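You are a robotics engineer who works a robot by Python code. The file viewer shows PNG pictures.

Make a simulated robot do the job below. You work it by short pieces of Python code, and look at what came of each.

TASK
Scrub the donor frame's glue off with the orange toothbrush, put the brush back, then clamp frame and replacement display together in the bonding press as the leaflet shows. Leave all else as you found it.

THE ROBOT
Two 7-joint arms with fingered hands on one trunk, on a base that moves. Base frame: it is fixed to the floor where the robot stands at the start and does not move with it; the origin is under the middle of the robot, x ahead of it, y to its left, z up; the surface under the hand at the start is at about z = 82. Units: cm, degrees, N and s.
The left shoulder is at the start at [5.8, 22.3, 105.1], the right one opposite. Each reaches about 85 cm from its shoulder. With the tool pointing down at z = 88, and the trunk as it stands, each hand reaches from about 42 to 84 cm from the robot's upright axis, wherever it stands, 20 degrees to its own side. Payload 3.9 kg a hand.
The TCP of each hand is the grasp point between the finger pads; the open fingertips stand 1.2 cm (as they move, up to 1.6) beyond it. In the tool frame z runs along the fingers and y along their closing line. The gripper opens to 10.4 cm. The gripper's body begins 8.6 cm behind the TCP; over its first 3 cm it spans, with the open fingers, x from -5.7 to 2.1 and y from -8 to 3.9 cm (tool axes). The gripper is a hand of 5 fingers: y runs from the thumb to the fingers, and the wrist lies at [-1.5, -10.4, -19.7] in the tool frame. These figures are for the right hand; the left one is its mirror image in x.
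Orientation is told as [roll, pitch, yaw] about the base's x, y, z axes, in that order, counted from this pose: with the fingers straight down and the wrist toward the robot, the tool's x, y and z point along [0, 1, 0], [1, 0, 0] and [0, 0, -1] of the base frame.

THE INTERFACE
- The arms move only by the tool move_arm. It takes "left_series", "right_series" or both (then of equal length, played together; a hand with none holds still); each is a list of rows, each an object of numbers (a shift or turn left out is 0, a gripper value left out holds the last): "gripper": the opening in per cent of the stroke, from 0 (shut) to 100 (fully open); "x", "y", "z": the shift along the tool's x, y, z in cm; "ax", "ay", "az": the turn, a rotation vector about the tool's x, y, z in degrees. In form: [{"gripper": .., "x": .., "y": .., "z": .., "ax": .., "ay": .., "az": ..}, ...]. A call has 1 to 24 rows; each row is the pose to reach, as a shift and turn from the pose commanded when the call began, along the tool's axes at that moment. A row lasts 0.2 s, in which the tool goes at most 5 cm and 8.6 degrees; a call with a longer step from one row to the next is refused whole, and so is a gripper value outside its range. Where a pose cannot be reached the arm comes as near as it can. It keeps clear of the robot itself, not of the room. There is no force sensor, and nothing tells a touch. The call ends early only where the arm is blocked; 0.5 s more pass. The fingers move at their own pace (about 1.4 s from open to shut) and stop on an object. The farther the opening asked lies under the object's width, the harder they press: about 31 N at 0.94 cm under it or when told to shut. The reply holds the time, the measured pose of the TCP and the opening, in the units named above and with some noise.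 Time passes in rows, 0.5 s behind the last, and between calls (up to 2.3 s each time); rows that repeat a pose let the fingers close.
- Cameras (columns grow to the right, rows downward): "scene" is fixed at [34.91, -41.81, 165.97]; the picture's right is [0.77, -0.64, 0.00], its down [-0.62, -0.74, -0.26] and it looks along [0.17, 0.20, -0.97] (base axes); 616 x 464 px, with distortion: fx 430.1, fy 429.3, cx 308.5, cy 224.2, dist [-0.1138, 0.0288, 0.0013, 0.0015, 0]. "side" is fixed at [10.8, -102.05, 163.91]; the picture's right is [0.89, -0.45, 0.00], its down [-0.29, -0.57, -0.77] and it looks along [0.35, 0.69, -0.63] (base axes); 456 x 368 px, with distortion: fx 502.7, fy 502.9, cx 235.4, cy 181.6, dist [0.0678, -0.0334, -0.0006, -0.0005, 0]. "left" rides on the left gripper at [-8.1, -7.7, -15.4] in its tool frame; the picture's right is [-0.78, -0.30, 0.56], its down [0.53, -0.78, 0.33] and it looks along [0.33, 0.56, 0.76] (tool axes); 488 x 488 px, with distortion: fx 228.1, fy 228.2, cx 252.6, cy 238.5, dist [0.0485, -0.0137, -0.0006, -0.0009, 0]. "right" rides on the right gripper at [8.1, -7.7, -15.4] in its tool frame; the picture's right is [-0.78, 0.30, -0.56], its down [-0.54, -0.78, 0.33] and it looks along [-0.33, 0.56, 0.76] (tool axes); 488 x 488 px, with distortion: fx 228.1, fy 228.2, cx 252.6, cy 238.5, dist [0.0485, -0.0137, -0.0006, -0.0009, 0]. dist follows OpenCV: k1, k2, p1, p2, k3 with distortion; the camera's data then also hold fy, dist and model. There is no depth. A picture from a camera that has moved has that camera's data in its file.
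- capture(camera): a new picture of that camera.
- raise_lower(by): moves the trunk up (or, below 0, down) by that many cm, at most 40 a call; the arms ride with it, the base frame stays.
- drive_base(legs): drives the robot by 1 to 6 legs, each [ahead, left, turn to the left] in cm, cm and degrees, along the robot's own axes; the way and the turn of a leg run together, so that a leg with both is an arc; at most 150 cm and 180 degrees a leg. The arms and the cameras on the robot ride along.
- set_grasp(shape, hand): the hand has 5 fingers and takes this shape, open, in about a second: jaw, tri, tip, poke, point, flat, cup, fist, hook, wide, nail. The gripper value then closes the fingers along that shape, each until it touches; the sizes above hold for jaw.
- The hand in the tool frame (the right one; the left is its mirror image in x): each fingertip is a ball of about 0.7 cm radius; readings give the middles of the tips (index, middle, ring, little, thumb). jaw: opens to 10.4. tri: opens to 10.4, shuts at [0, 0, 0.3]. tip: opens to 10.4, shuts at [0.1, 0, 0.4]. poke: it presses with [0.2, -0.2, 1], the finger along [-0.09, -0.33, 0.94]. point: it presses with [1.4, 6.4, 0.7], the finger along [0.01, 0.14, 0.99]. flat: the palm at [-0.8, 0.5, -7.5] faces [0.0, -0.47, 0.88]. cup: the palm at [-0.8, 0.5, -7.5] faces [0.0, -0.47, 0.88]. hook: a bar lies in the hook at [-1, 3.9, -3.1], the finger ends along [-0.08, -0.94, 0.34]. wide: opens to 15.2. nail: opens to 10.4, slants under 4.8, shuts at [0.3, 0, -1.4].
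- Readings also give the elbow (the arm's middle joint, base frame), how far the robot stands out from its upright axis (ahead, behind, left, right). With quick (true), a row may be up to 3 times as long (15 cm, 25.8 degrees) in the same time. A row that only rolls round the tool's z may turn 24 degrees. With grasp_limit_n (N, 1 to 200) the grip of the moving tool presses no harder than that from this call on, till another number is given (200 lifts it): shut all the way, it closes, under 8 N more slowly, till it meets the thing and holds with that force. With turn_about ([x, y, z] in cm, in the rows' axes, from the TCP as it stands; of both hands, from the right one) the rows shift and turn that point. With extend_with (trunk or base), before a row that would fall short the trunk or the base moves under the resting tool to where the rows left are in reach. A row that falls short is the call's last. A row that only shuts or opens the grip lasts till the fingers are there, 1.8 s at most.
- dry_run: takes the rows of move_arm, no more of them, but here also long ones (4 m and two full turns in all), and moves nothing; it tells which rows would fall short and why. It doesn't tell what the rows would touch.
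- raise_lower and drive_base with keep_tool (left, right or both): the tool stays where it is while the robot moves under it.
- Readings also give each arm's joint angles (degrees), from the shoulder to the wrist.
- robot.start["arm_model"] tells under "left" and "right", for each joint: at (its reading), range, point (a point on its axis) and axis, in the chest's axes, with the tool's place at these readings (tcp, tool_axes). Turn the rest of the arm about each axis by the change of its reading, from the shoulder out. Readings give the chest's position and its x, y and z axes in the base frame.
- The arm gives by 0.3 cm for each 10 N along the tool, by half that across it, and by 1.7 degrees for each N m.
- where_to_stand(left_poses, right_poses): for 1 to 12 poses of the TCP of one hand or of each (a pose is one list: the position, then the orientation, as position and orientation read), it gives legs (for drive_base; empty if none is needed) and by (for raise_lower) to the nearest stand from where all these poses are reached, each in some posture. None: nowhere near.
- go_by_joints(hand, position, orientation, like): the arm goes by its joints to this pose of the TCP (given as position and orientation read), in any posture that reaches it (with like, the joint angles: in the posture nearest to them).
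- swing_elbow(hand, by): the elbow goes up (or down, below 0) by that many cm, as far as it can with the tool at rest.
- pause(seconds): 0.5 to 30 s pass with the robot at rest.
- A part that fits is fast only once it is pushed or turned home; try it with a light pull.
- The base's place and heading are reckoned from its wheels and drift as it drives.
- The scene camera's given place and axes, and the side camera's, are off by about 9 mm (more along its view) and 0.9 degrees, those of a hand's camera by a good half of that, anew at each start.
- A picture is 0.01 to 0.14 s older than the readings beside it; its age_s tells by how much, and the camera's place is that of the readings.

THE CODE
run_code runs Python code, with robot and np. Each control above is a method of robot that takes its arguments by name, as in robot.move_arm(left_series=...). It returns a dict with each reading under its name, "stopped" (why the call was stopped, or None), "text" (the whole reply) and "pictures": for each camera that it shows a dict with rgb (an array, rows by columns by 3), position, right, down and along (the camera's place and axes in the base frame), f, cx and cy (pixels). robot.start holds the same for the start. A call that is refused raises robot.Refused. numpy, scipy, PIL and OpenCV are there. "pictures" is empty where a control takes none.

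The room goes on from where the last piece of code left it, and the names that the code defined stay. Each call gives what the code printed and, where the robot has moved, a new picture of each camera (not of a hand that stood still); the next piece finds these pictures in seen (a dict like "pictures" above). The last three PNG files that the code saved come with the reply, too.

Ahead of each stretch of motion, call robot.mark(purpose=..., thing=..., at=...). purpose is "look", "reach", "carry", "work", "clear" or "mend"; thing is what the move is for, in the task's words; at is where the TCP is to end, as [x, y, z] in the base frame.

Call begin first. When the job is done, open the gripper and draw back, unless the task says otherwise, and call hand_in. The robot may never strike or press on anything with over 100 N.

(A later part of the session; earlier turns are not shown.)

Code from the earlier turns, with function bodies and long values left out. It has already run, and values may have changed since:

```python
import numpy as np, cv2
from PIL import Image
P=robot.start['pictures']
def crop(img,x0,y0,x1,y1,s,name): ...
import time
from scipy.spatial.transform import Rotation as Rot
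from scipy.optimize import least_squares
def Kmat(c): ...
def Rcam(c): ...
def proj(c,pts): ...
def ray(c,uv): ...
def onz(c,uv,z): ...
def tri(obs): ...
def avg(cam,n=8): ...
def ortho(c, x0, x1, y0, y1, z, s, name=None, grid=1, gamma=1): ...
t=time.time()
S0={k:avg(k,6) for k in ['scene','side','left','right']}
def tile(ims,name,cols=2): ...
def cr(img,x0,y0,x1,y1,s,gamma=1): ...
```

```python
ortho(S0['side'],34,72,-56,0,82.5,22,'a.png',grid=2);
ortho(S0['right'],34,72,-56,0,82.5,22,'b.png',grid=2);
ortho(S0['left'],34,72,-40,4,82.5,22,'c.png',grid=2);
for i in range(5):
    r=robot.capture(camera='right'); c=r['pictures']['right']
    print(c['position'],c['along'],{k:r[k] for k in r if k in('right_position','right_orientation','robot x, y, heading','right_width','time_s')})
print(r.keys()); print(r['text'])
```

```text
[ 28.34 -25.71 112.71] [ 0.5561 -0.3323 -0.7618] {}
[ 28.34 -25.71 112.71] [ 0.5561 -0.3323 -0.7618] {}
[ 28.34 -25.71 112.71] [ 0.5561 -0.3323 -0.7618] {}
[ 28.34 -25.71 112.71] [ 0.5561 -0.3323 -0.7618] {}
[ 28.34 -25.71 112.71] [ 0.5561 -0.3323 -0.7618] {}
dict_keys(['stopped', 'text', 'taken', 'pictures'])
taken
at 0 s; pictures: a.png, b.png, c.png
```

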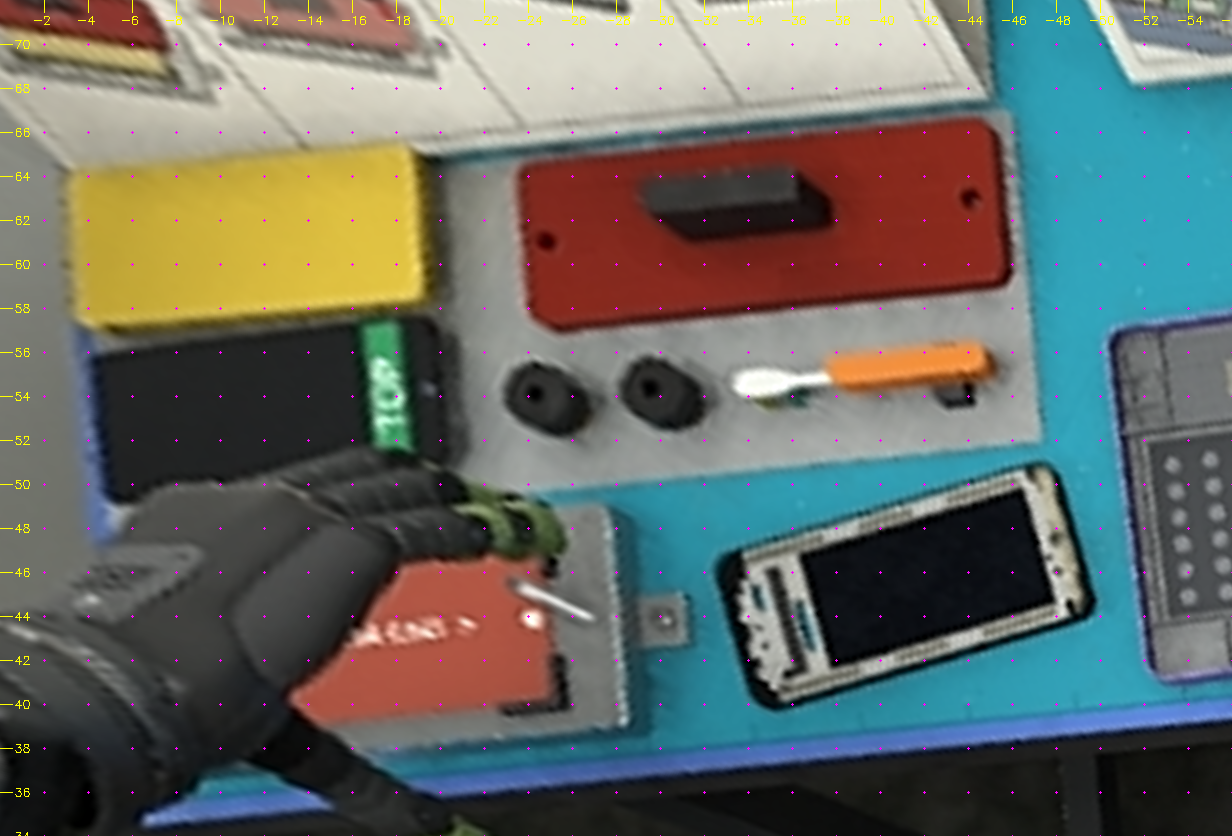

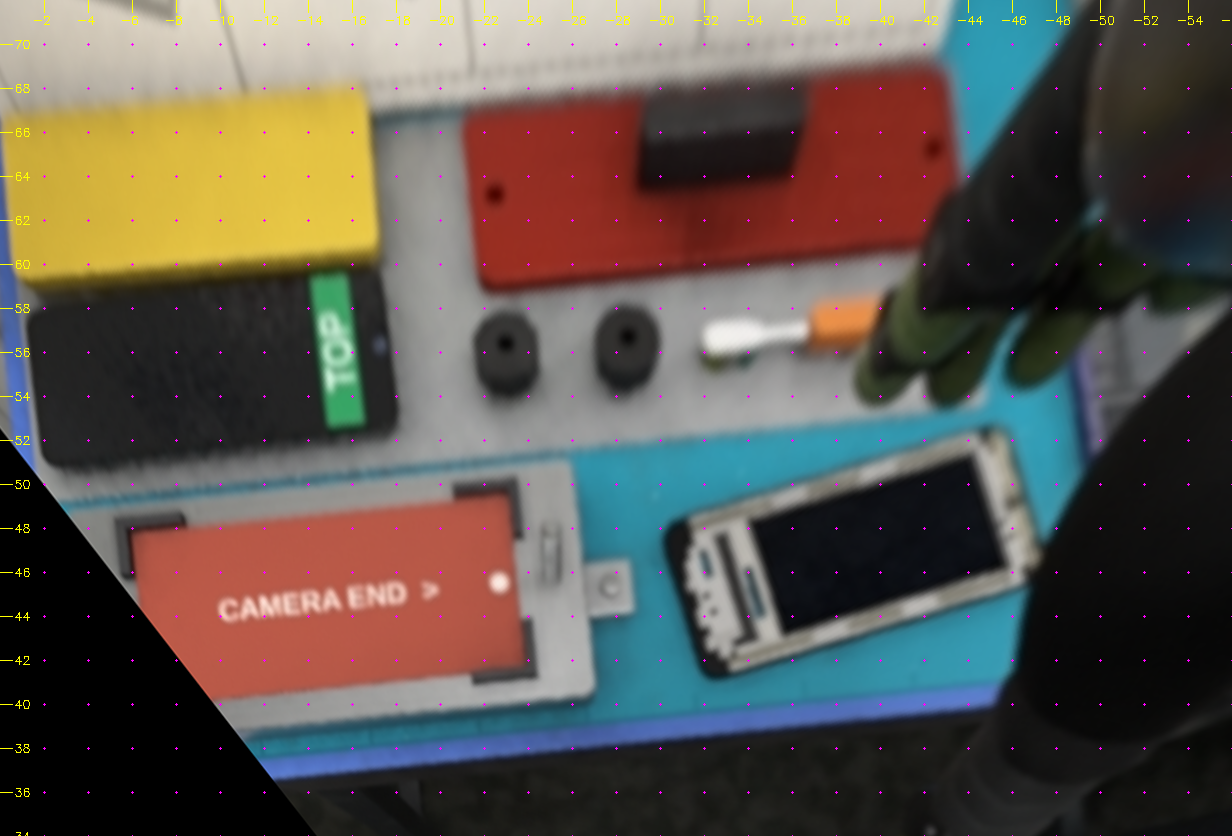

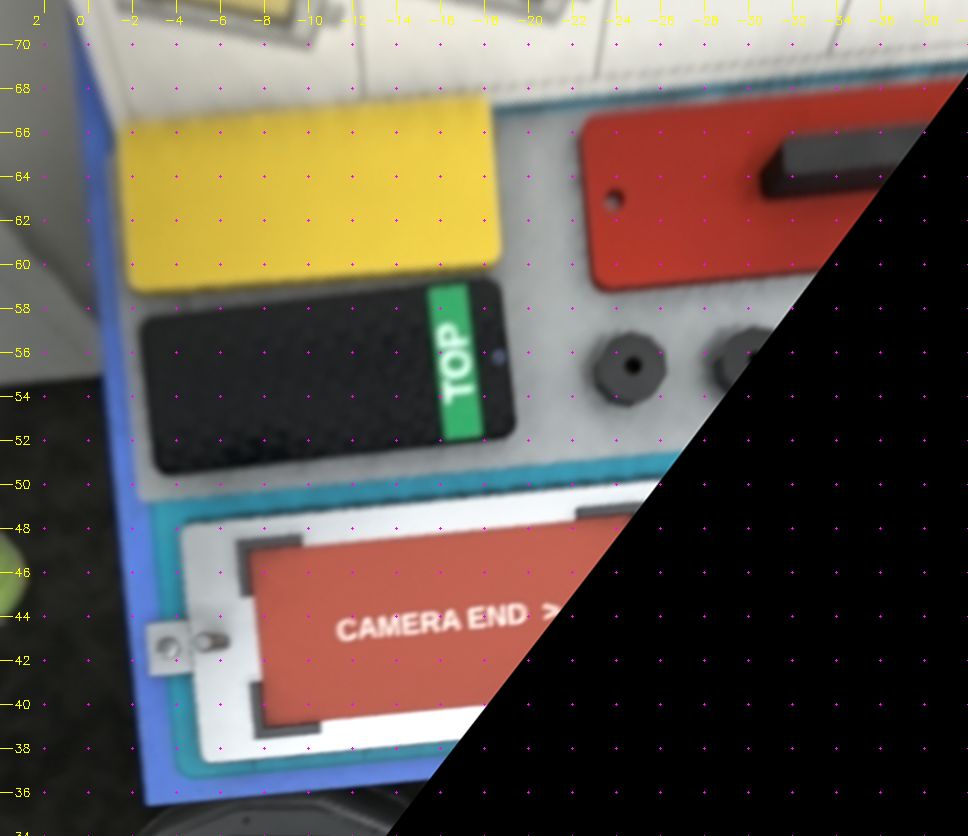

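```python
VIEWS={'scene':dict(cam='scene',c=S0['scene']),'side':dict(cam='side',c=S0['side']),'r0':dict(cam='right',c=S0['right']),'l0':dict(cam='left',c=S0['left'])}
OBS={}  # (landmark,view)->(uv,sigma)
def pick_o(view,d,x1=72,y1=0,s=22,z=82.5,sig=.5,c=None):
    c=c or VIEWS[view]['c']
    for k,(u,v) in d.items(): OBS[(k,view)]=(proj(c,np.array([x1-v/s,y1-u/s,z])),sig)
pick_o('scene',dict(dot=(497,607),gt=(430,613),C=(228,632),hL=(499,214),hR=(935,175),n1=(505,378),n2=(624,371),ddot=(382,368),O=(342,374),trayNR=(997,416),tabC=(41,809),tabR=(613,601),tabL=(66,653),fFL=(752,534),fFR=(982,468),fNR=(1014,589),gFL=(314,301),gFR=(351,298),gNL=(329,450),gNR=(368,447),trayNL=(38,506)))
pick_o('side',dict(dot=(533,618),gt=(467,625),hL=(546,241),hR=(970,197),n1=(535,393),n2=(650,387),ddot=(428,388),O=(385,394),trayNR=(1042,440),tabR=(663,620),fFL=(801,554),fFR=(1022,488),fNR=(1053,603),fNL=(833,667),gFL=(359,323),gFR=(398,320)))
pick_o('r0',dict(dot=(499,582),gt=(431,590),C=(227,610),hL=(495,194),hR=(933,148),n1=(506,343),n2=(627,337),ddot=(380,345),O=(338,351),tabR=(611,587),fFL=(750,522),fFR=(971,455),fNR=(1007,568),fNL=(782,636),gFL=(310,277),gFR=(347,274),gNL=(326,429),gNR=(365,426)))
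pick_o('l0',dict(gt=(551,611),C=(345,630),hL=(614,199),n1=(633,366),ddot=(499,357),O=(456,363),gFL=(428,288),gFR=(466,285),gNL=(445,441),gNR=(484,438),tabC=(145,806),tabL=(167,648),trayNL=(138,501)),y1=4)
CAL={k:np.zeros(6) for k in ['scene','side','left','right']}
VD={}
KNOWN={} # landmark->(xyz,sigma)
LM={}
def corr(c,p):
    c=dict(c); R=Rcam(c)
    c['position']=c['position']+R.T@p[:3]
    R2=Rot.from_rotvec(np.radians(p[3:])).as_matrix()@R
    c['right'],c['down'],c['along']=R2; return c
def cal(c,cam): return corr(c,CAL[cam])
def V(v): return corr(VIEWS[v]['c'],CAL[VIEWS[v]['cam']]+VD.get(v,np.zeros(6)))
SAMEZ=[]
def BA(verbose=True,vs=(.04,.06)):
    from scipy.sparse import lil_matrix
    cams=list(CAL); hv=[v for v in VIEWS if VIEWS[v]['cam'] in('left','right')]
    names=sorted({k for k,v in OBS}); names=[n for n in names if sum(1 for k,v in OBS if k==n)>=2 or n in KNOWN]
    for n in names:
        if n not in LM: LM[n]=KNOWN[n][0].copy() if n in KNOWN else tri([(V(v),OBS[(k,v)][0]) for k,v in OBS if k==n])[0]
    ix={n:i for i,n in enumerate(names)}
    by={v:[k for k,w in OBS if w==v and k in ix] for v in VIEWS}
    UV={v:np.array([OBS[(k,v)][0] for k in by[v]]) for v in VIEWS}; SG={v:np.array([OBS[(k,v)][1] for k in by[v]]) for v in VIEWS}
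    x0=np.concatenate([CAL[c] for c in cams]+[VD.get(v,np.zeros(6)) for v in hv]+[LM[n] for n in names])
    o=6*len(cams)+6*len(hv)
    def res(x,det=False):
        C={c:x[6*i:6*i+6] for i,c in enumerate(cams)}; D={v:x[24+6*i:30+6*i] for i,v in enumerate(hv)}; L=x[o:].reshape(-1,3)
        r=[];dd={}
        for v in VIEWS:
            if not by[v]: continue
            c=corr(VIEWS[v]['c'],C[VIEWS[v]['cam']]+D.get(v,0))
            e=proj(c,L[[ix[k] for k in by[v]]])-UV[v]; dd[v]=e
            e=e/SG[v][:,None]; n=np.linalg.norm(e,axis=1,keepdims=True)+1e-9
            r.append((e*np.sqrt(2*4*(np.sqrt(1+n*n/4)-1))/n).ravel())
        if det: return dd
        for c in cams: r.append(C[c]/(np.array([.5,.5,.9,.55,.55,.55]) if c in('scene','side') else np.array([.3,.3,.4,.33,.33,.33])))
        for v in hv: r.append(D[v]/np.array([vs[0]]*3+[vs[1]]*3))
        for n in KNOWN:
            if n in ix: r.append((L[ix[n]]-KNOWN[n][0])/KNOWN[n][1])
        for g,s in SAMEZ:
            z=np.array([L[ix[n],2] for n in g if n in ix]); r.append((z-z.mean())/s)
        return np.concatenate(r)
    s=least_squares(res,x0,method='lm',max_nfev=20*len(x0))
    x=s.x
    for i,c in enumerate(cams): CAL[c]=x[6*i:6*i+6]
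    for i,v in enumerate(hv): VD[v]=x[24+6*i:30+6*i]
    for n in names: LM[n]=x[o+3*ix[n]:o+3*ix[n]+3]
    cov=np.linalg.inv(s.jac.T@s.jac); sd=np.sqrt(np.diag(cov))
    dd=res(x,True)
    if verbose:
        for i,c in enumerate(cams): print(c,CAL[c].round(2),'+-',sd[6*i:6*i+6].round(2))
        for v in dd:
            n=np.linalg.norm(dd[v],axis=1); print(v,len(n),'rms %.2f'%np.sqrt((n**2).mean()),[(by[v][i],round(n[i],1)) for i in np.argsort(-n)[:3]],VD.get(v,np.zeros(0)).round(2))
    return {n:sd[o+3*ix[n]:o+3*ix[n]+3] for n in names}
SAMEZ=[(['dot','gt','C'],.02),(['hL','hR'],.03),(['n1','n2'],.02),(['ddot','O','gFL','gFR','gNL','gNR'],.02),(['fFL','fFR','fNR','fNL'],.02),(['trayNR','trayNL'],.02),(['tabR','tabL'],.05)]
np.set_printoptions(suppress=True,linewidth=160)
sd=BA()
for n in sd: print(n,LM[n].round(2),sd[n].round(2))
R0=np.array([[0,1,0],[1,0,0],[0,0,-1.]]).T
def Rtool(o): return Rot.from_euler('xyz',o,degrees=True).as_matrix()@R0
def tips(r,h): return np.array(r[h+'_position'])+np.array(r[h+'_fingertips'])@Rtool(r[h+'_orientation']).T
def mark(c,pts,box,s,rad=0.7,gamma=1):
    im=cr(c['rgb'],*box,s,gamma)
    for p in pts:
        uv=(proj(c,p)-box[:2])*s; d=(p-c['position'])@c['along']
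        cv2.circle(im,tuple(int(round(a)) for a in uv),max(2,int(rad*c['f']/d*s)),(255,0,255),1)
    return im
st=robot.start
T=np.vstack([tips(st,'left'),tips(st,'right')])
tile([mark(V('scene'),T,(195,45,285,135),6),mark(V('side'),T,(160,55,250,145),6),mark(V('side'),T,(150,165,240,255),6),mark(V('scene'),T,(270,240,360,330),6)],'a.png')
tile([mark(V('r0'),T[5:],(200,180,380,390),4),mark(V('l0'),T[:5],(150,180,330,390),4)],'b.png')
```

```text
scene [ 0.2   0.08  0.46 -0.12 -0.14  0.27] +- [0.4  0.41 0.46 0.29 0.29 0.23]
side [ 0.06 -0.4  -0.02 -0.78 -0.05  0.19] +- [0.42 0.43 0.76 0.22 0.22 0.3 ]
left [-0.06  0.2   0.55  0.14  0.11  0.01] +- [0.25 0.23 0.29 0.27 0.3  0.25]
right [ 0.28  0.18 -0.27  0.19 -0.19 -0.27] +- [0.24 0.23 0.26 0.25 0.25 0.22]
scene 21 rms 0.25 [('fNR', np.float64(0.5)), ('tabL', np.float64(0.5)), ('fFL', np.float64(0.4))] []
side 16 rms 0.17 [('gFL', np.float64(0.3)), ('O', np.float64(0.3)), ('dot', np.float64(0.2))] []
r0 18 rms 0.24 [('fNR', np.float64(0.5)), ('fFR', np.float64(0.4)), ('fFL', np.float64(0.4))] [ 0.01  0.   -0.    0.01 -0.01 -0.01]
l0 13 rms 0.18 [('gNL', np.float64(0.4)), ('gNR', np.float64(0.2)), ('tabL', np.float64(0.2))] [-0.    0.    0.01  0.    0.    0.  ]
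C [ 43.47 -11.36  84.12] [0.27 0.28 0.43]
O [ 55.01 -16.14  83.82] [0.33 0.27 0.44]
ddot [ 55.28 -17.99  83.81] [0.33 0.26 0.44]
dot [ 44.63 -23.19  84.12] [0.28 0.24 0.42]
fFL [ 48.08 -34.44  82.8 ] [0.29 0.26 0.41]
fFR [ 51.1  -44.66  82.8 ] [0.31 0.29 0.41]
fNL [ 42.86 -35.92  82.8 ] [0.27 0.26 0.41]
fNR [ 45.78 -46.15  82.81] [0.29 0.29 0.41]
gFL [ 58.26 -14.92  83.82] [0.35 0.28 0.44]
gFR [ 58.4  -16.56  83.81] [0.35 0.27 0.44]
gNL [ 51.62 -15.62  83.82] [0.31 0.27 0.44]
gNR [ 51.75 -17.33  83.81] [0.31 0.26 0.44]
gt [ 44.31 -20.21  84.12] [0.27 0.25 0.42]
hL [ 62.29 -23.04  83.46] [0.37 0.26 0.44]
hR [ 64.16 -42.56  83.46] [0.38 0.29 0.44]
n1 [ 54.7  -23.58  84.45] [0.32 0.25 0.43]
n2 [ 54.99 -28.8   84.44] [0.32 0.25 0.43]
tabC [35.61 -2.37 82.71] [0.29 0.38 0.66]
tabL [42.66 -3.43 82.89] [0.28 0.34 0.44]
tabR [ 45.06 -28.13  82.9 ] [0.28 0.24 0.44]
trayNL [49.28 -2.   82.5 ] [0.31 0.36 0.46]
trayNR [ 53.52 -45.37  82.5 ] [0.33 0.3  0.46]
at 0 s; pictures: a.png, b.png
```

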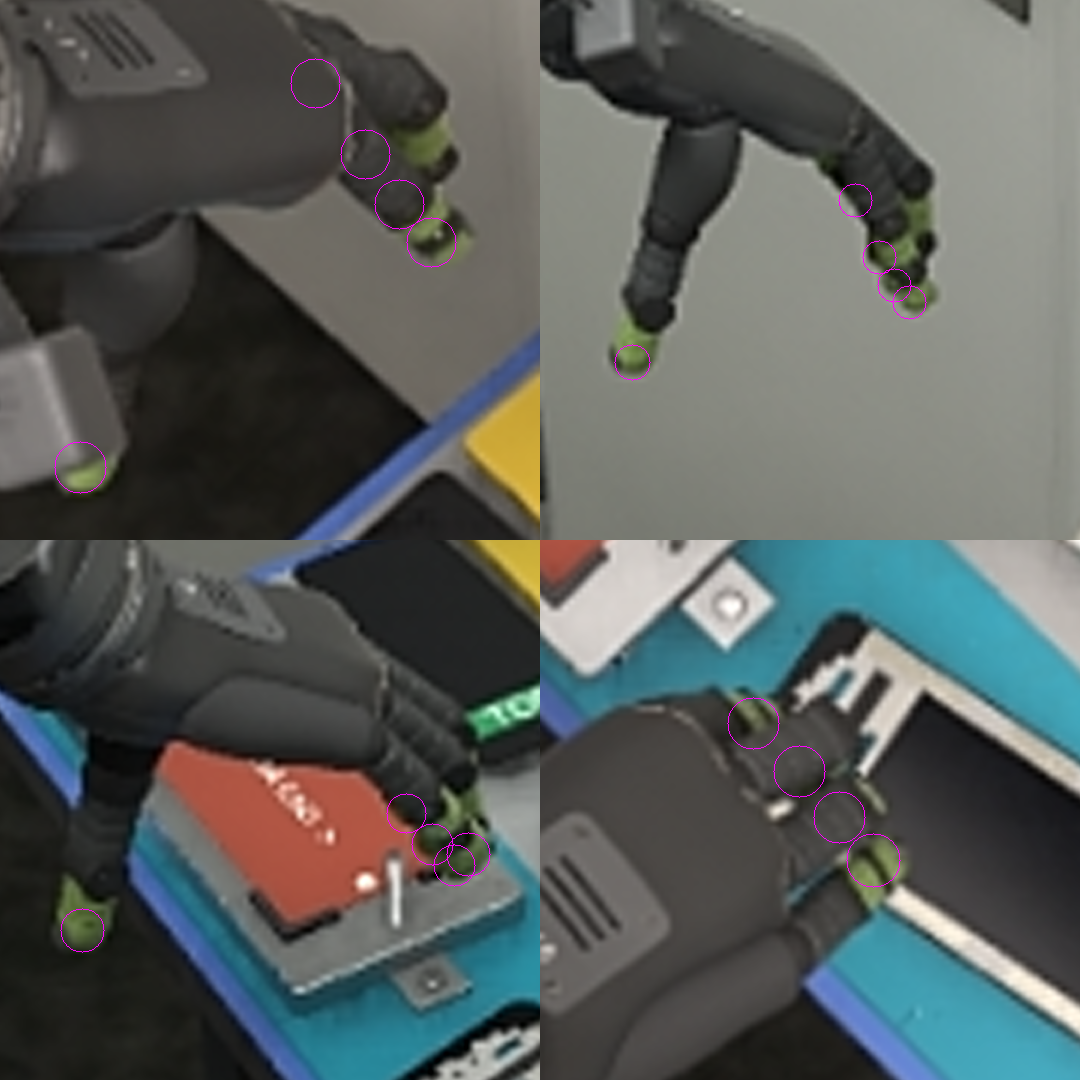

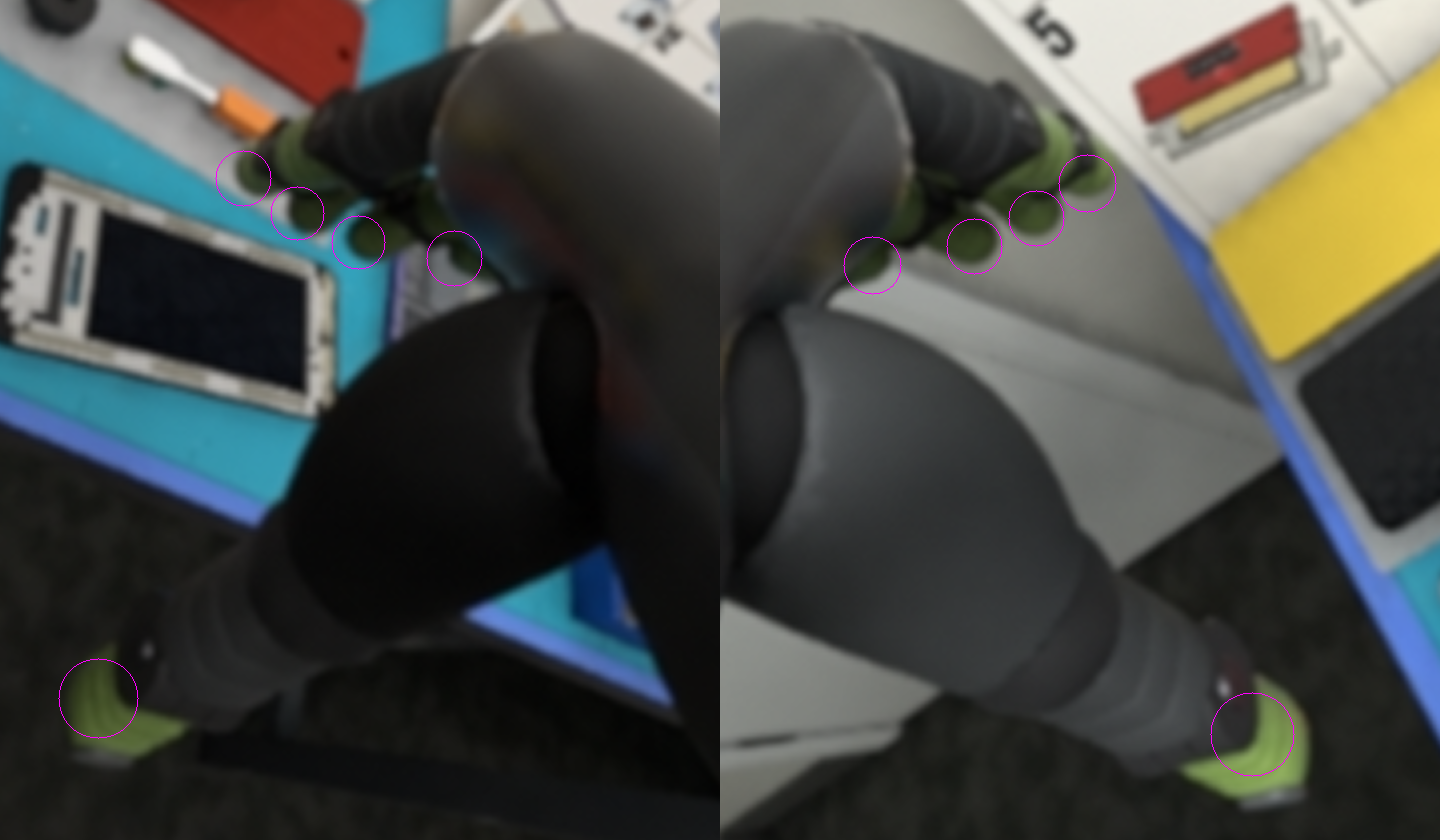

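```python
tile([ortho(V(k),47,69,-22,1,83.82,30,grid=1,gamma=.7) for k in ['scene','side','r0','l0']],'a.png')
tile([cr(S0['side']['rgb'],190,145,290,215,8,.7),cr(S0['right']['rgb'],0,10,200,160,4,.6),cr(S0['left']['rgb'],260,170,430,320,4,.6),cr(S0['scene']['rgb'],235,95,355,200,6,.6)],'b.png')
```

```text
at 0 s; pictures: a.png, b.png
```

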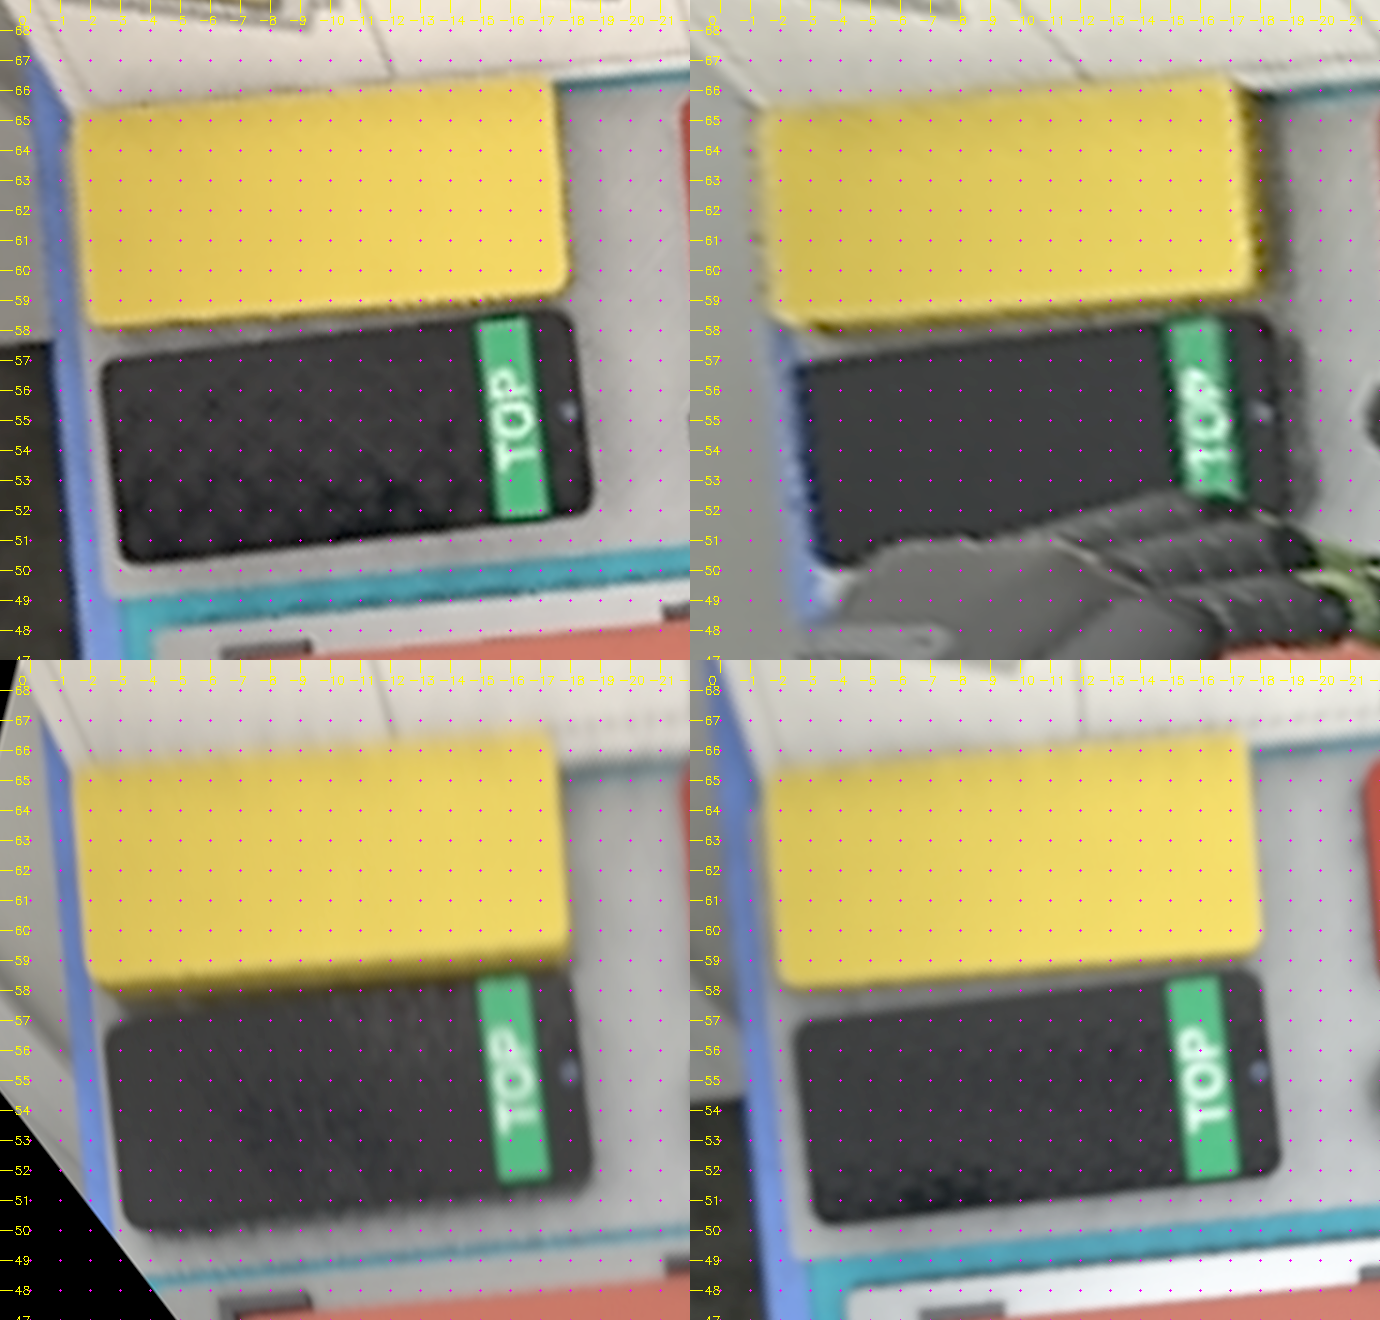

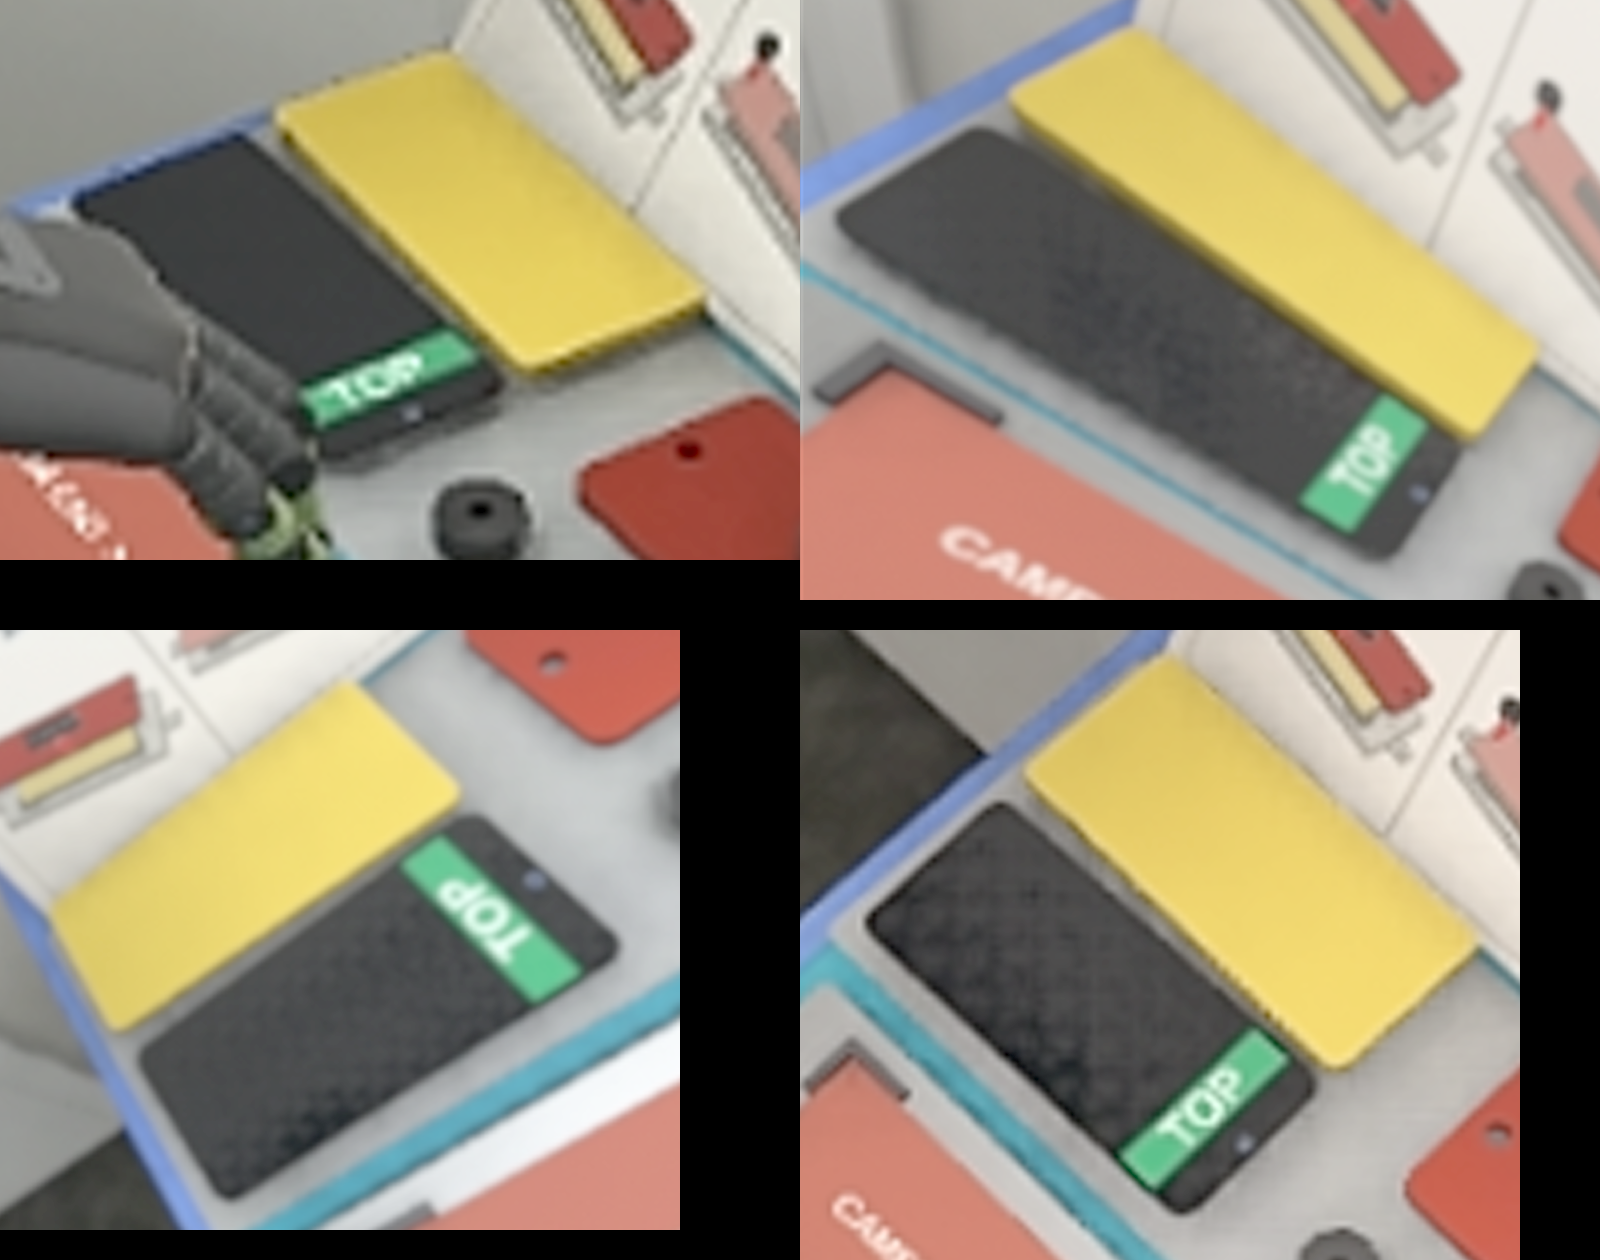

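```python
CMD={h:[np.array(st[h+'_position'],float),Rtool([0,0,0])] for h in['left','right']}
def ori(R): return Rot.from_matrix(R@R0.T).as_euler('xyz',degrees=True)
def torows(h,poses):
    p0,Rc=CMD[h]; rows=[]
    for p,R,g in poses:
        d=Rc.T@(np.array(p)-p0); a=Rot.from_matrix(Rc.T@R).as_rotvec(degrees=True)
        r=dict(x=float(d[0]),y=float(d[1]),z=float(d[2]),ax=float(a[0]),ay=float(a[1]),az=float(a[2]))
        if g is not None: r['gripper']=float(g)
        rows.append(r)
    return rows
def dry(h,L):
    r=robot.dry_run(**{h+'_series':torows(h,[(p,Rtool(o),None) for p,o in L])}); return r
print(dry('left',[([44,-28,92],[0,0,-60])])['text'])
print(dry('right',[([55.7,-39,90],[0,0,4]),([55.7,-39,84],[0,0,4]),([45,-40,84.5],[0,0,16]),([49,-53,84.5],[0,0,16])])['text'])
tile([ortho(V(k),51,60,-47,-30,84.3,45,grid=1) for k in ['scene','side','r0']],'a.png')
tile([ortho(V(k),39,54,-49,-30,82.85,40,grid=1) for k in ['scene','side','r0']],'b.png')
```

```text
every row is in reach
left fingertips at the last pose, as now bent (base frame): [[46.3, -33.3, 91.8], [47.8, -32.5, 91.7], [49.3, -31.8, 92.1], [50.5, -30.7, 94.0], [40.9, -22.8, 91.9]]
right hand would fall short: row 4 (row 4: joint 7 at its end (1 is at the shoulder); short by 11.9 cm and 0.0 degrees; another posture of the arm reaches the last pose; with extend_with the robot looks for a place from which the rows are in reach)
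right fingertips at the last pose, as now bent (base frame): [[54.2, -50.6, 84.3], [54.8, -52.2, 84.2], [55.3, -53.9, 84.6], [55.5, -55.4, 86.5], [43.2, -54.4, 84.4]]
at 0 s; pictures: scene, side, a.png, b.png
```

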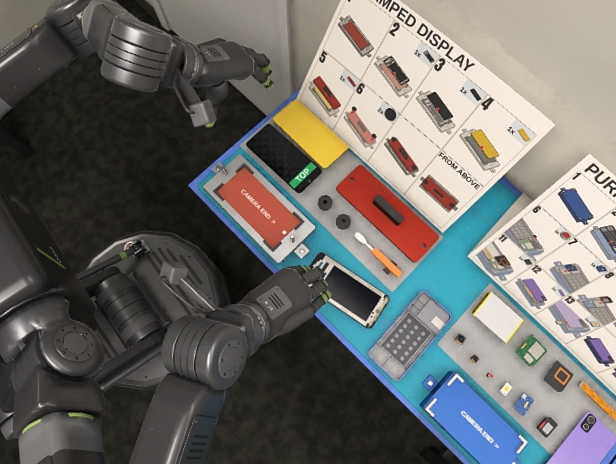

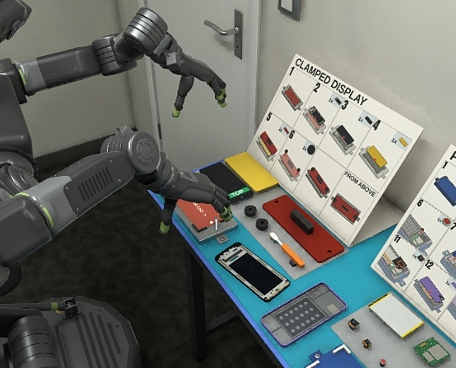

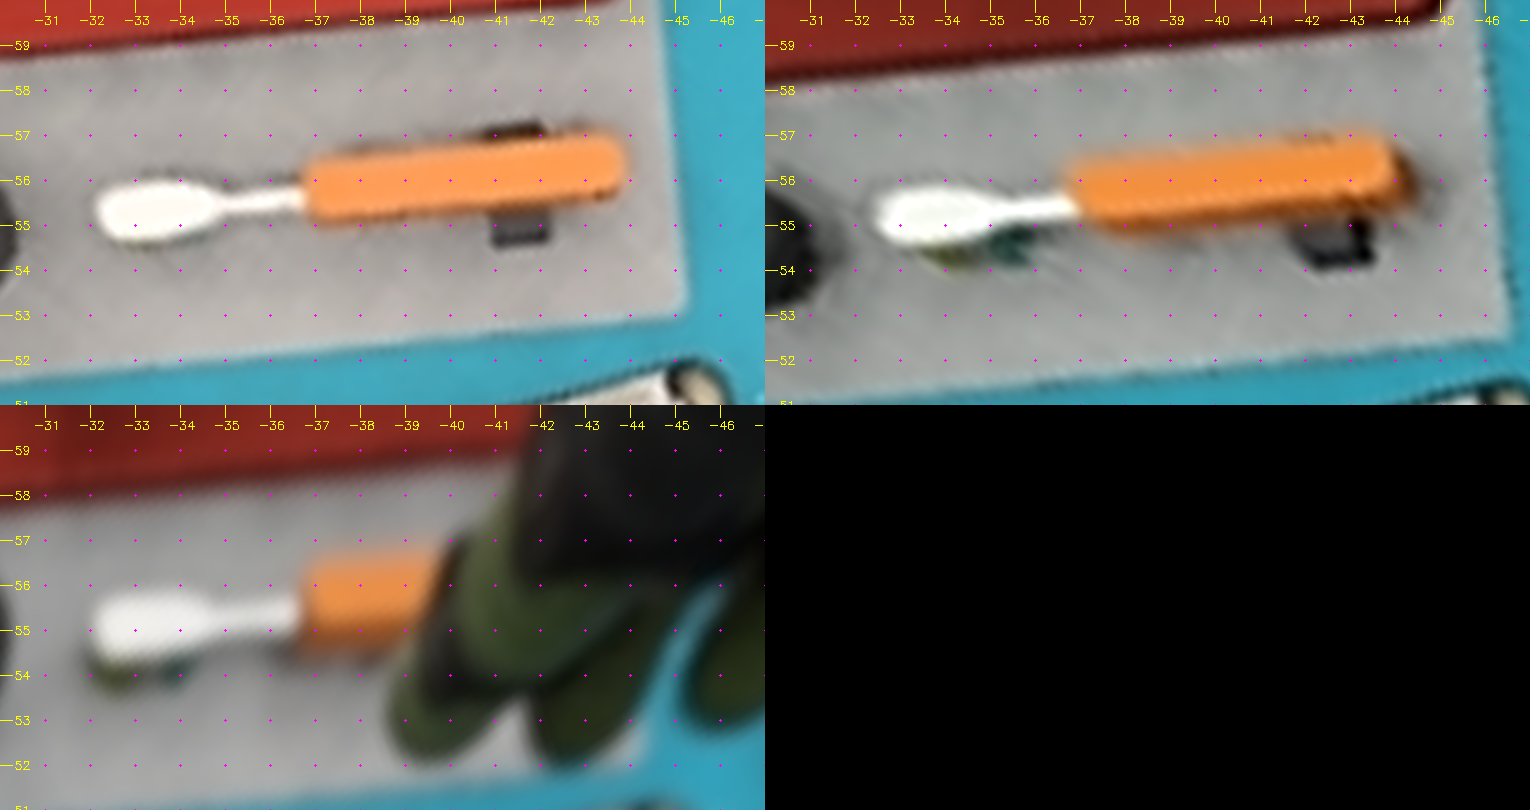

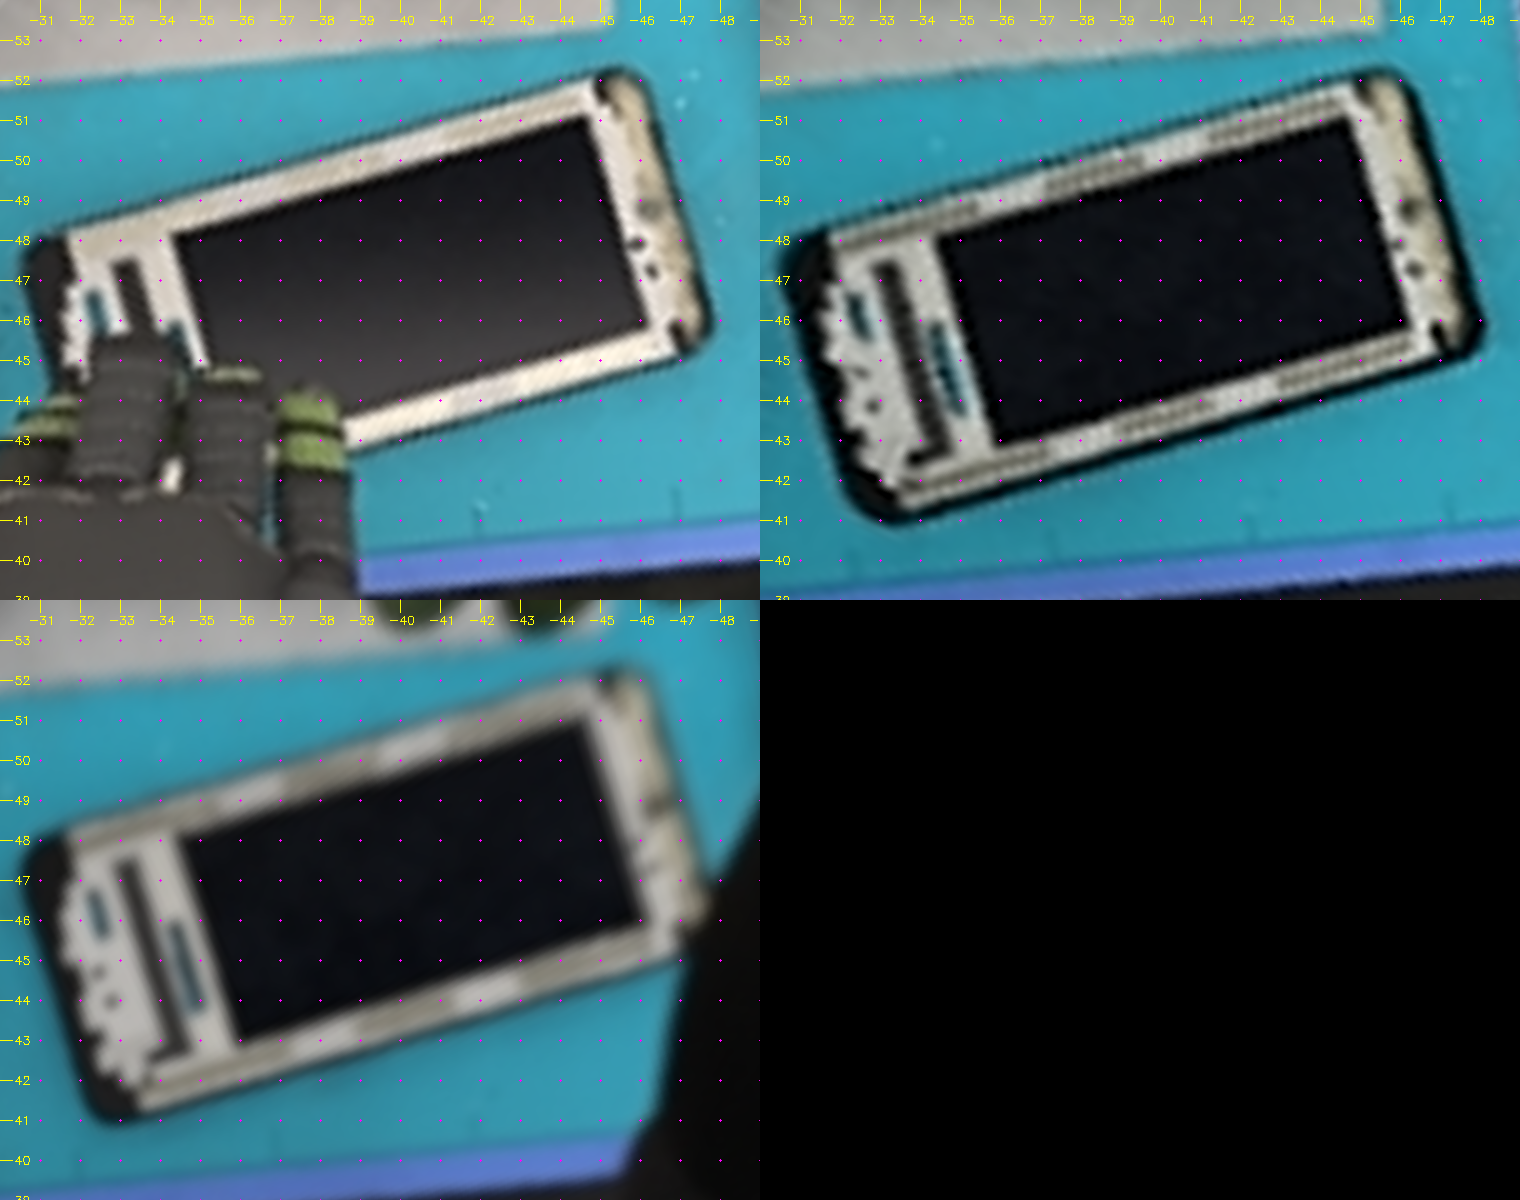

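```python
AM=st['arm_model']
CH=[np.array(st['chest position']),np.array(st['chest axes']).T]
def rodr(a,t):
    K=np.array([[0,-a[2],a[1]],[a[2],0,-a[0]],[-a[1],a[0],0]]); return np.eye(3)+np.sin(t)*K+(1-np.cos(t))*K@K
def fk(h,q,ch=None,jac=False):
    ch=ch or CH; m=AM[h]; R=np.eye(3); t=np.zeros(3); pts=[];axs=[]
    for i in range(7):
        a=np.array(m['axis'][i]); a=a/np.linalg.norm(a); p=np.array(m['point'][i])
        pts.append(ch[0]+ch[1]@(R@p+t)); axs.append(ch[1]@R@a)
        Ri=rodr(a,np.radians(q[i]-m['at'][i])); t=R@(p-Ri@p)+t; R=R@Ri
    p=ch[0]+ch[1]@(R@np.array(m['tcp'])+t); Rt=ch[1]@R@np.array(m['tool_axes']).T
    if jac:
        J=np.array([np.concatenate([np.cross(a,p-c),a*20]) for a,c in zip(axs,pts)]).T
        return p,Rt,pts,J
    return p,Rt,pts
for h in['left','right']:
    p,R,pts=fk(h,st[h+'_joint angles']); print(p.round(2),ori(R).round(1),pts[3].round(1),pts[5].round(1))
def ik(h,p,R,q0,ch=None,it=60,center=0.0):
    rg=np.array(AM[h]['range']); q=np.array(q0,float); mid=rg.mean(1); hw=(rg[:,1]-rg[:,0])/2
    for i in range(it):
        pp,RR,pts,J=fk(h,q,ch,True)
        e=np.concatenate([p-pp,20*Rot.from_matrix(R@RR.T).as_rotvec()])
        n=np.linalg.norm(e)
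        if n<.02 and (center==0 or i>40): break
        if n>8: e*=8/n
        Jp=J.T@np.linalg.inv(J@J.T+1*np.eye(6)); dq=np.degrees(Jp@e)
        if center and i<it-10:
            u=(q-mid)/hw; dq+=-(np.eye(7)-np.linalg.pinv(J)@J)@(center*u**3*10)
        q=np.clip(q+dq,rg[:,0],rg[:,1])
    return q,n,pts
def sols(h,p,o,n=40,ch=None):
    rg=np.array(AM[h]['range']); rs=np.random.RandomState(0); out=[]
    for i in range(n):
        q,e,pts=ik(h,np.array(p,float),Rtool(o),rs.uniform(rg[:,0],rg[:,1]),ch,100,1.)
        if e<.1 and not any(np.abs(q-x[0]).max()<25 for x in out): out.append((q,np.minimum(q-rg[:,0],rg[:,1]-q).min(),pts[3]))
    return sorted(out,key=lambda x:-x[1])
for h,p,o in [('right',[55.7,-39,84],[0,0,4]),('right',[49,-53,84.5],[0,0,16]),('right',[43.7,-15,85],[0,0,4]),('left',[43.7,-15,85],[0,0,4]),('left',[54.5,-10,85],[0,0,4]),('left',[44,-28,86],[0,0,-60])]:
    print(h,p,o)
    for q,m,e in sols(h,p,o): print('   ',q.round(0),round(m),e.round(0))
```

```text
[ 50.11  -5.31 103.58] [-0.1 -0.   0. ] [ 38.6  22.2 107.7] [ 39.7  -3.8 123.3]
[ 35.98 -33.78  97.47] [-0.  0. -0.] [ -0.2 -51.1 119.9] [ 25.5 -35.3 117.2]
right [55.7, -39, 84] [0, 0, 4]
    [ 75.  71. -61. 100.  68. -62.  25.] 44 [ 18. -53. 101.]
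    [ 51.  61. -27. 100.  59. -75.  18.] 40 [ 18. -51.  94.]
    [-35. 121.  25. 100.  87. -31.  35.] 26 [ 19. -50. 116.]
    [ -32.  125.   18.  100.  -90.   26. -145.] 22 [ 20. -49. 118.]
    [  76.   71.  -64.  100. -112.   61. -154.] 18 [ 17. -53. 101.]
    [  45.   25.   12.  100.   28. -103.  -10.] 12 [ 25. -37.  82.]
    [134.  -6. 137. 100. 103.  46.  77.] 10 [ 34. -21. 123.]
    [ 79. -18.  67. 100. -36. -98. -70.] 5 [ 36. -14.  95.]
    [ 93. -21.  84. 100. 132.  89. 100.] 2 [ 37. -12. 102.]
    [-28. 146.  -5. 100. 157.  -5. -14.] 1 [ 24. -41. 125.]
right [49, -53, 84.5] [0, 0, 16]
    [ 61.  87. -51.  87. 100. -55. -20.] 57 [  9. -55. 104.]
    [-15.  97.  16.  87. 111. -47. -23.] 50 [  9. -55. 108.]
    [ 25.  71.   3.  87.  83. -73. -20.] 42 [ 11. -53.  96.]
    [121.   9. 114.  87. 103.  78.  65.] 32 [ 36. -30. 116.]
    [-16. 126. -17.  87.  -1.  27. 113.] 21 [ 16. -49. 121.]
    [ 102.    5.   94.   87.  -57.  -97. -107.] 18 [ 38. -27. 106.]
    [ 64.  87. -54.  87. -79.  55. 160.] 12 [  9. -55. 104.]
    [ -26.  142.  -30.   87. -134.  -34. -100.] 5 [ 22. -43. 125.]
right [43.7, -15, 85] [0, 0, 4]
    [ 81.  50. -70. 135.  49. -93.  73.] 9 [ 27. -46.  99.]
    [  95.   52.  -86.  135. -128.   85. -100.] 9 [ 28. -47. 104.]
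    [-43. 139.  46. 135.  56. -58. 100.] 8 [ 27. -43. 120.]
    [  56.   38.  -41.  135.   38. -109.   56.] 6 [ 26. -41.  88.]
left [43.7, -15, 85] [0, 0, 4]
    [102.  -8. -93.  95.  56. -98. 106.] 15 [ 38.  16. 106.]
    [ 117.  -11. -105.   95. -110.   83.  -67.] 12 [ 36.  14. 114.]
    [  78.  -11.  -73.   95.   29. -115.   86.] 0 [36. 14. 94.]
left [54.5, -10, 85] [0, 0, 4]
    [ 95.   0. -86.  84.  48. -92.  86.] 23 [ 39.  21. 103.]
    [ 111.   -1. -105.   84. -115.   77.  -85.] 22 [ 38.  20. 111.]
    [  64.  -13.  -47.   84.    3. -108.   52.] 7 [32. 13. 88.]
left [44, -28, 86] [0, 0, -60]
    [ 106.  -15.  -96.   73. -102.   52. -144.] 8 [ 37.  12. 109.]
    [ 76. -21. -62.  73.  43. -80.  19.] 2 [34.  9. 94.]
at 0 s; pictures: none, as the robot has not moved
```

```python
def yawrange(h,p,ch,y0,seeds):
    best=None
    for q0 in seeds:
        q,e,_=ik(h,np.array(p,float),Rtool([0,0,y0]),q0,ch,100,1.)
        if e>.1: continue
        lim=[]
        for sg in(-1,1):
            qq=q.copy(); y=y0
            while abs(y-y0)<300:
                q2,e,_=ik(h,np.array(p,float),Rtool([0,0,y+sg*10]),qq,ch,20,.5)
                if e>.15: break
                qq=q2;y+=sg*10
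            lim.append(y)
        if best is None or lim[1]-lim[0]>best[0][1]-best[0][0]: best=(lim,q.round(0))
    return best
sr=[[75,71,-61,100,68,-62,25]]; sl=[[95,0,-86,84,48,-92,86]]
def margin(h,p,o,ch,seeds):
    rg=np.array(AM[h]['range']); q,e,_=ik(h,np.array(p,float),Rtool(o),seeds[0],ch,100,1.)
    return int(np.minimum(q-rg[:,0],rg[:,1]-q).min()) if e<.1 else -1
for dx,dy,dz in [(0,0,0),(0,0,10),(0,0,20),(0,-15,0),(0,-15,10),(0,-15,20),(-5,-15,10),(0,-22,15)]:
    ch=[CH[0]+[dx,dy,dz],CH[1]]
    print((dx,dy,dz),'R@R',yawrange('right',[44.7,-25,87.5],ch,30,sr)[0],'R@L',(yawrange('right',[42.9,-5.4,87.5],ch,40,sr) or [None])[0],'L@L',yawrange('left',[42.9,-5.4,87.5],ch,-30,sl)[0],
      [margin('right',p,o,ch,sr) for p,o in [([55.9,-39,84],[0,0,5]),([53,-52,84],[0,0,16]),([43.8,-15,85],[0,0,5]),([63,-33,85],[0,0,5]),([62,-10,85],[0,0,5])]],
      [margin('left',p,o,ch,sl) for p,o in [([44,-28,86],[0,0,-60]),([43.8,-15,85],[0,0,5]),([62,-10,85],[0,0,5])]])
```

```text
(0, 0, 0) R@R [-100, 160] R@L [-80, 200] L@L [-190, 90] [45, 54, 9, 46, 36] [7, 14, 18]
(0, 0, 10) R@R [-40, 230] R@L [-20, 250] L@L [-250, 80] [48, 66, 13, 56, 42] [7, 14, 17]
(0, 0, 20) R@R [-50, 220] R@L [-30, 250] L@L [-240, 30] [58, 64, 23, 67, 46] [5, 14, 12]
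(0, -15, 0) R@R [-90, 190] R@L [-90, 180] L@L [-250, 80] [35, 40, 21, 39, 29] [34, 18, 30]
(0, -15, 10) R@R [-20, 240] R@L [-20, 200] L@L [-250, 20] [38, 43, 18, 47, 28] [34, 14, 35]
(0, -15, 20) R@R [-40, 240] R@L [-30, 200] L@L [-250, 30] [48, 53, 26, 54, 24] [32, 20, 38]
(-5, -15, 10) R@R [-40, 230] R@L [-30, 180] L@L [-230, 30] [50, 55, 24, 50, 22] [32, 19, 36]
(0, -22, 15) R@R [-20, 240] R@L [-20, 160] L@L [-240, 30] [42, 41, 18, 47, 14] [38, 19, 42]
at 0 s; pictures: none, as the robot has not moved
```

```python
hov=np.array([55.4,-39.3,93.]); 
qh,e,_=ik('right',hov,Rtool([0,0,5.4]),[60,80,-45,105,70,-60,25],None,100,.3); print(qh.round(0),e)
q0=np.array(st['right_joint angles'])
for s in np.linspace(0,1,11):
    p,R,pts=fk('right',q0+(qh-q0)*s); print(p.round(1),ori(R).round(0),pts[3].round(0),(p+R@[8.1,-7.7,-15.4]).round(0))
# leaflet plane
for nm,obs in dict(TR=[('scene',(290+1059/4,500/4)),('side',(150+1096/4,40+352/4)),('r0',(1233/3,100/3))],BR=[('scene',(290+611/4,928/4)),('side',(150+800/4,40+826/4)),('r0',(877/3,541/3))],TL=[('side',(150+584/4,40+55/4)),('l0',(130+15/3,307/3))]).items():
    print(nm,tri([(V(v),np.array(u)-.4) for v,u in obs]))
```

```text
[ 77.  68. -46.  98.  72. -78.  19.] 3.463602238861456e-05
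[ 36.  -33.8  97.5] [-0.  0. -0.] [ -0. -51. 120.] [ 28. -26. 113.]
[ 38.9 -26.8 101.8] [ 36.   2. -11.] [  0. -52. 117.] [ 31. -28. 119.]
[ 42.2 -23.8 109.8] [ 71.  14. -17.] [  1. -54. 114.] [ 34. -34. 124.]
[ 45.8 -26.  118.2] [108.  29. -12.] [  3. -54. 112.] [ 37. -42. 124.]
[ 49.5 -32.5 124. ] [154.  38.   8.] [  4. -55. 109.] [ 39. -48. 121.]
[ 53.1 -40.9 124.9] [-160.   32.   32.] [  6. -55. 107.] [ 41. -51. 114.]
[ 56.3 -48.1 120.8] [-123.   15.   44.] [  8. -55. 105.] [ 42. -50. 108.]
[ 58.7 -51.6 113.2] [-91.  -3.  43.] [ 11. -55. 104.] [ 43. -45. 104.]
[ 59.5 -50.7 104.6] [-58. -14.  32.] [ 14. -54. 102.] [ 44. -40. 104.]
[ 58.4 -46.   97.4] [-26. -13.  16.] [ 16. -53. 101.] [ 45. -35. 106.]
[ 55.4 -39.3  93. ] [0. 0. 5.] [ 19. -52. 101.] [ 47. -32. 108.]
TR (array([ 84.02156773, -41.63563617, 109.03934784]), [array([ 0.2, -0.8]), array([-0.3,  0.1]), array([0.1, 0.9])])
BR (array([ 69.27599055, -43.07973334,  83.19889308]), [array([0.8, 0.2]), array([-0.4, -0.3]), array([-0.4,  0.2])])
TL (array([ 79.99394759,   0.10394445, 109.04916138]), [array([-0. , -0.3]), array([0.7, 0.3])])
at 0 s; pictures: none, as the robot has not moved
```

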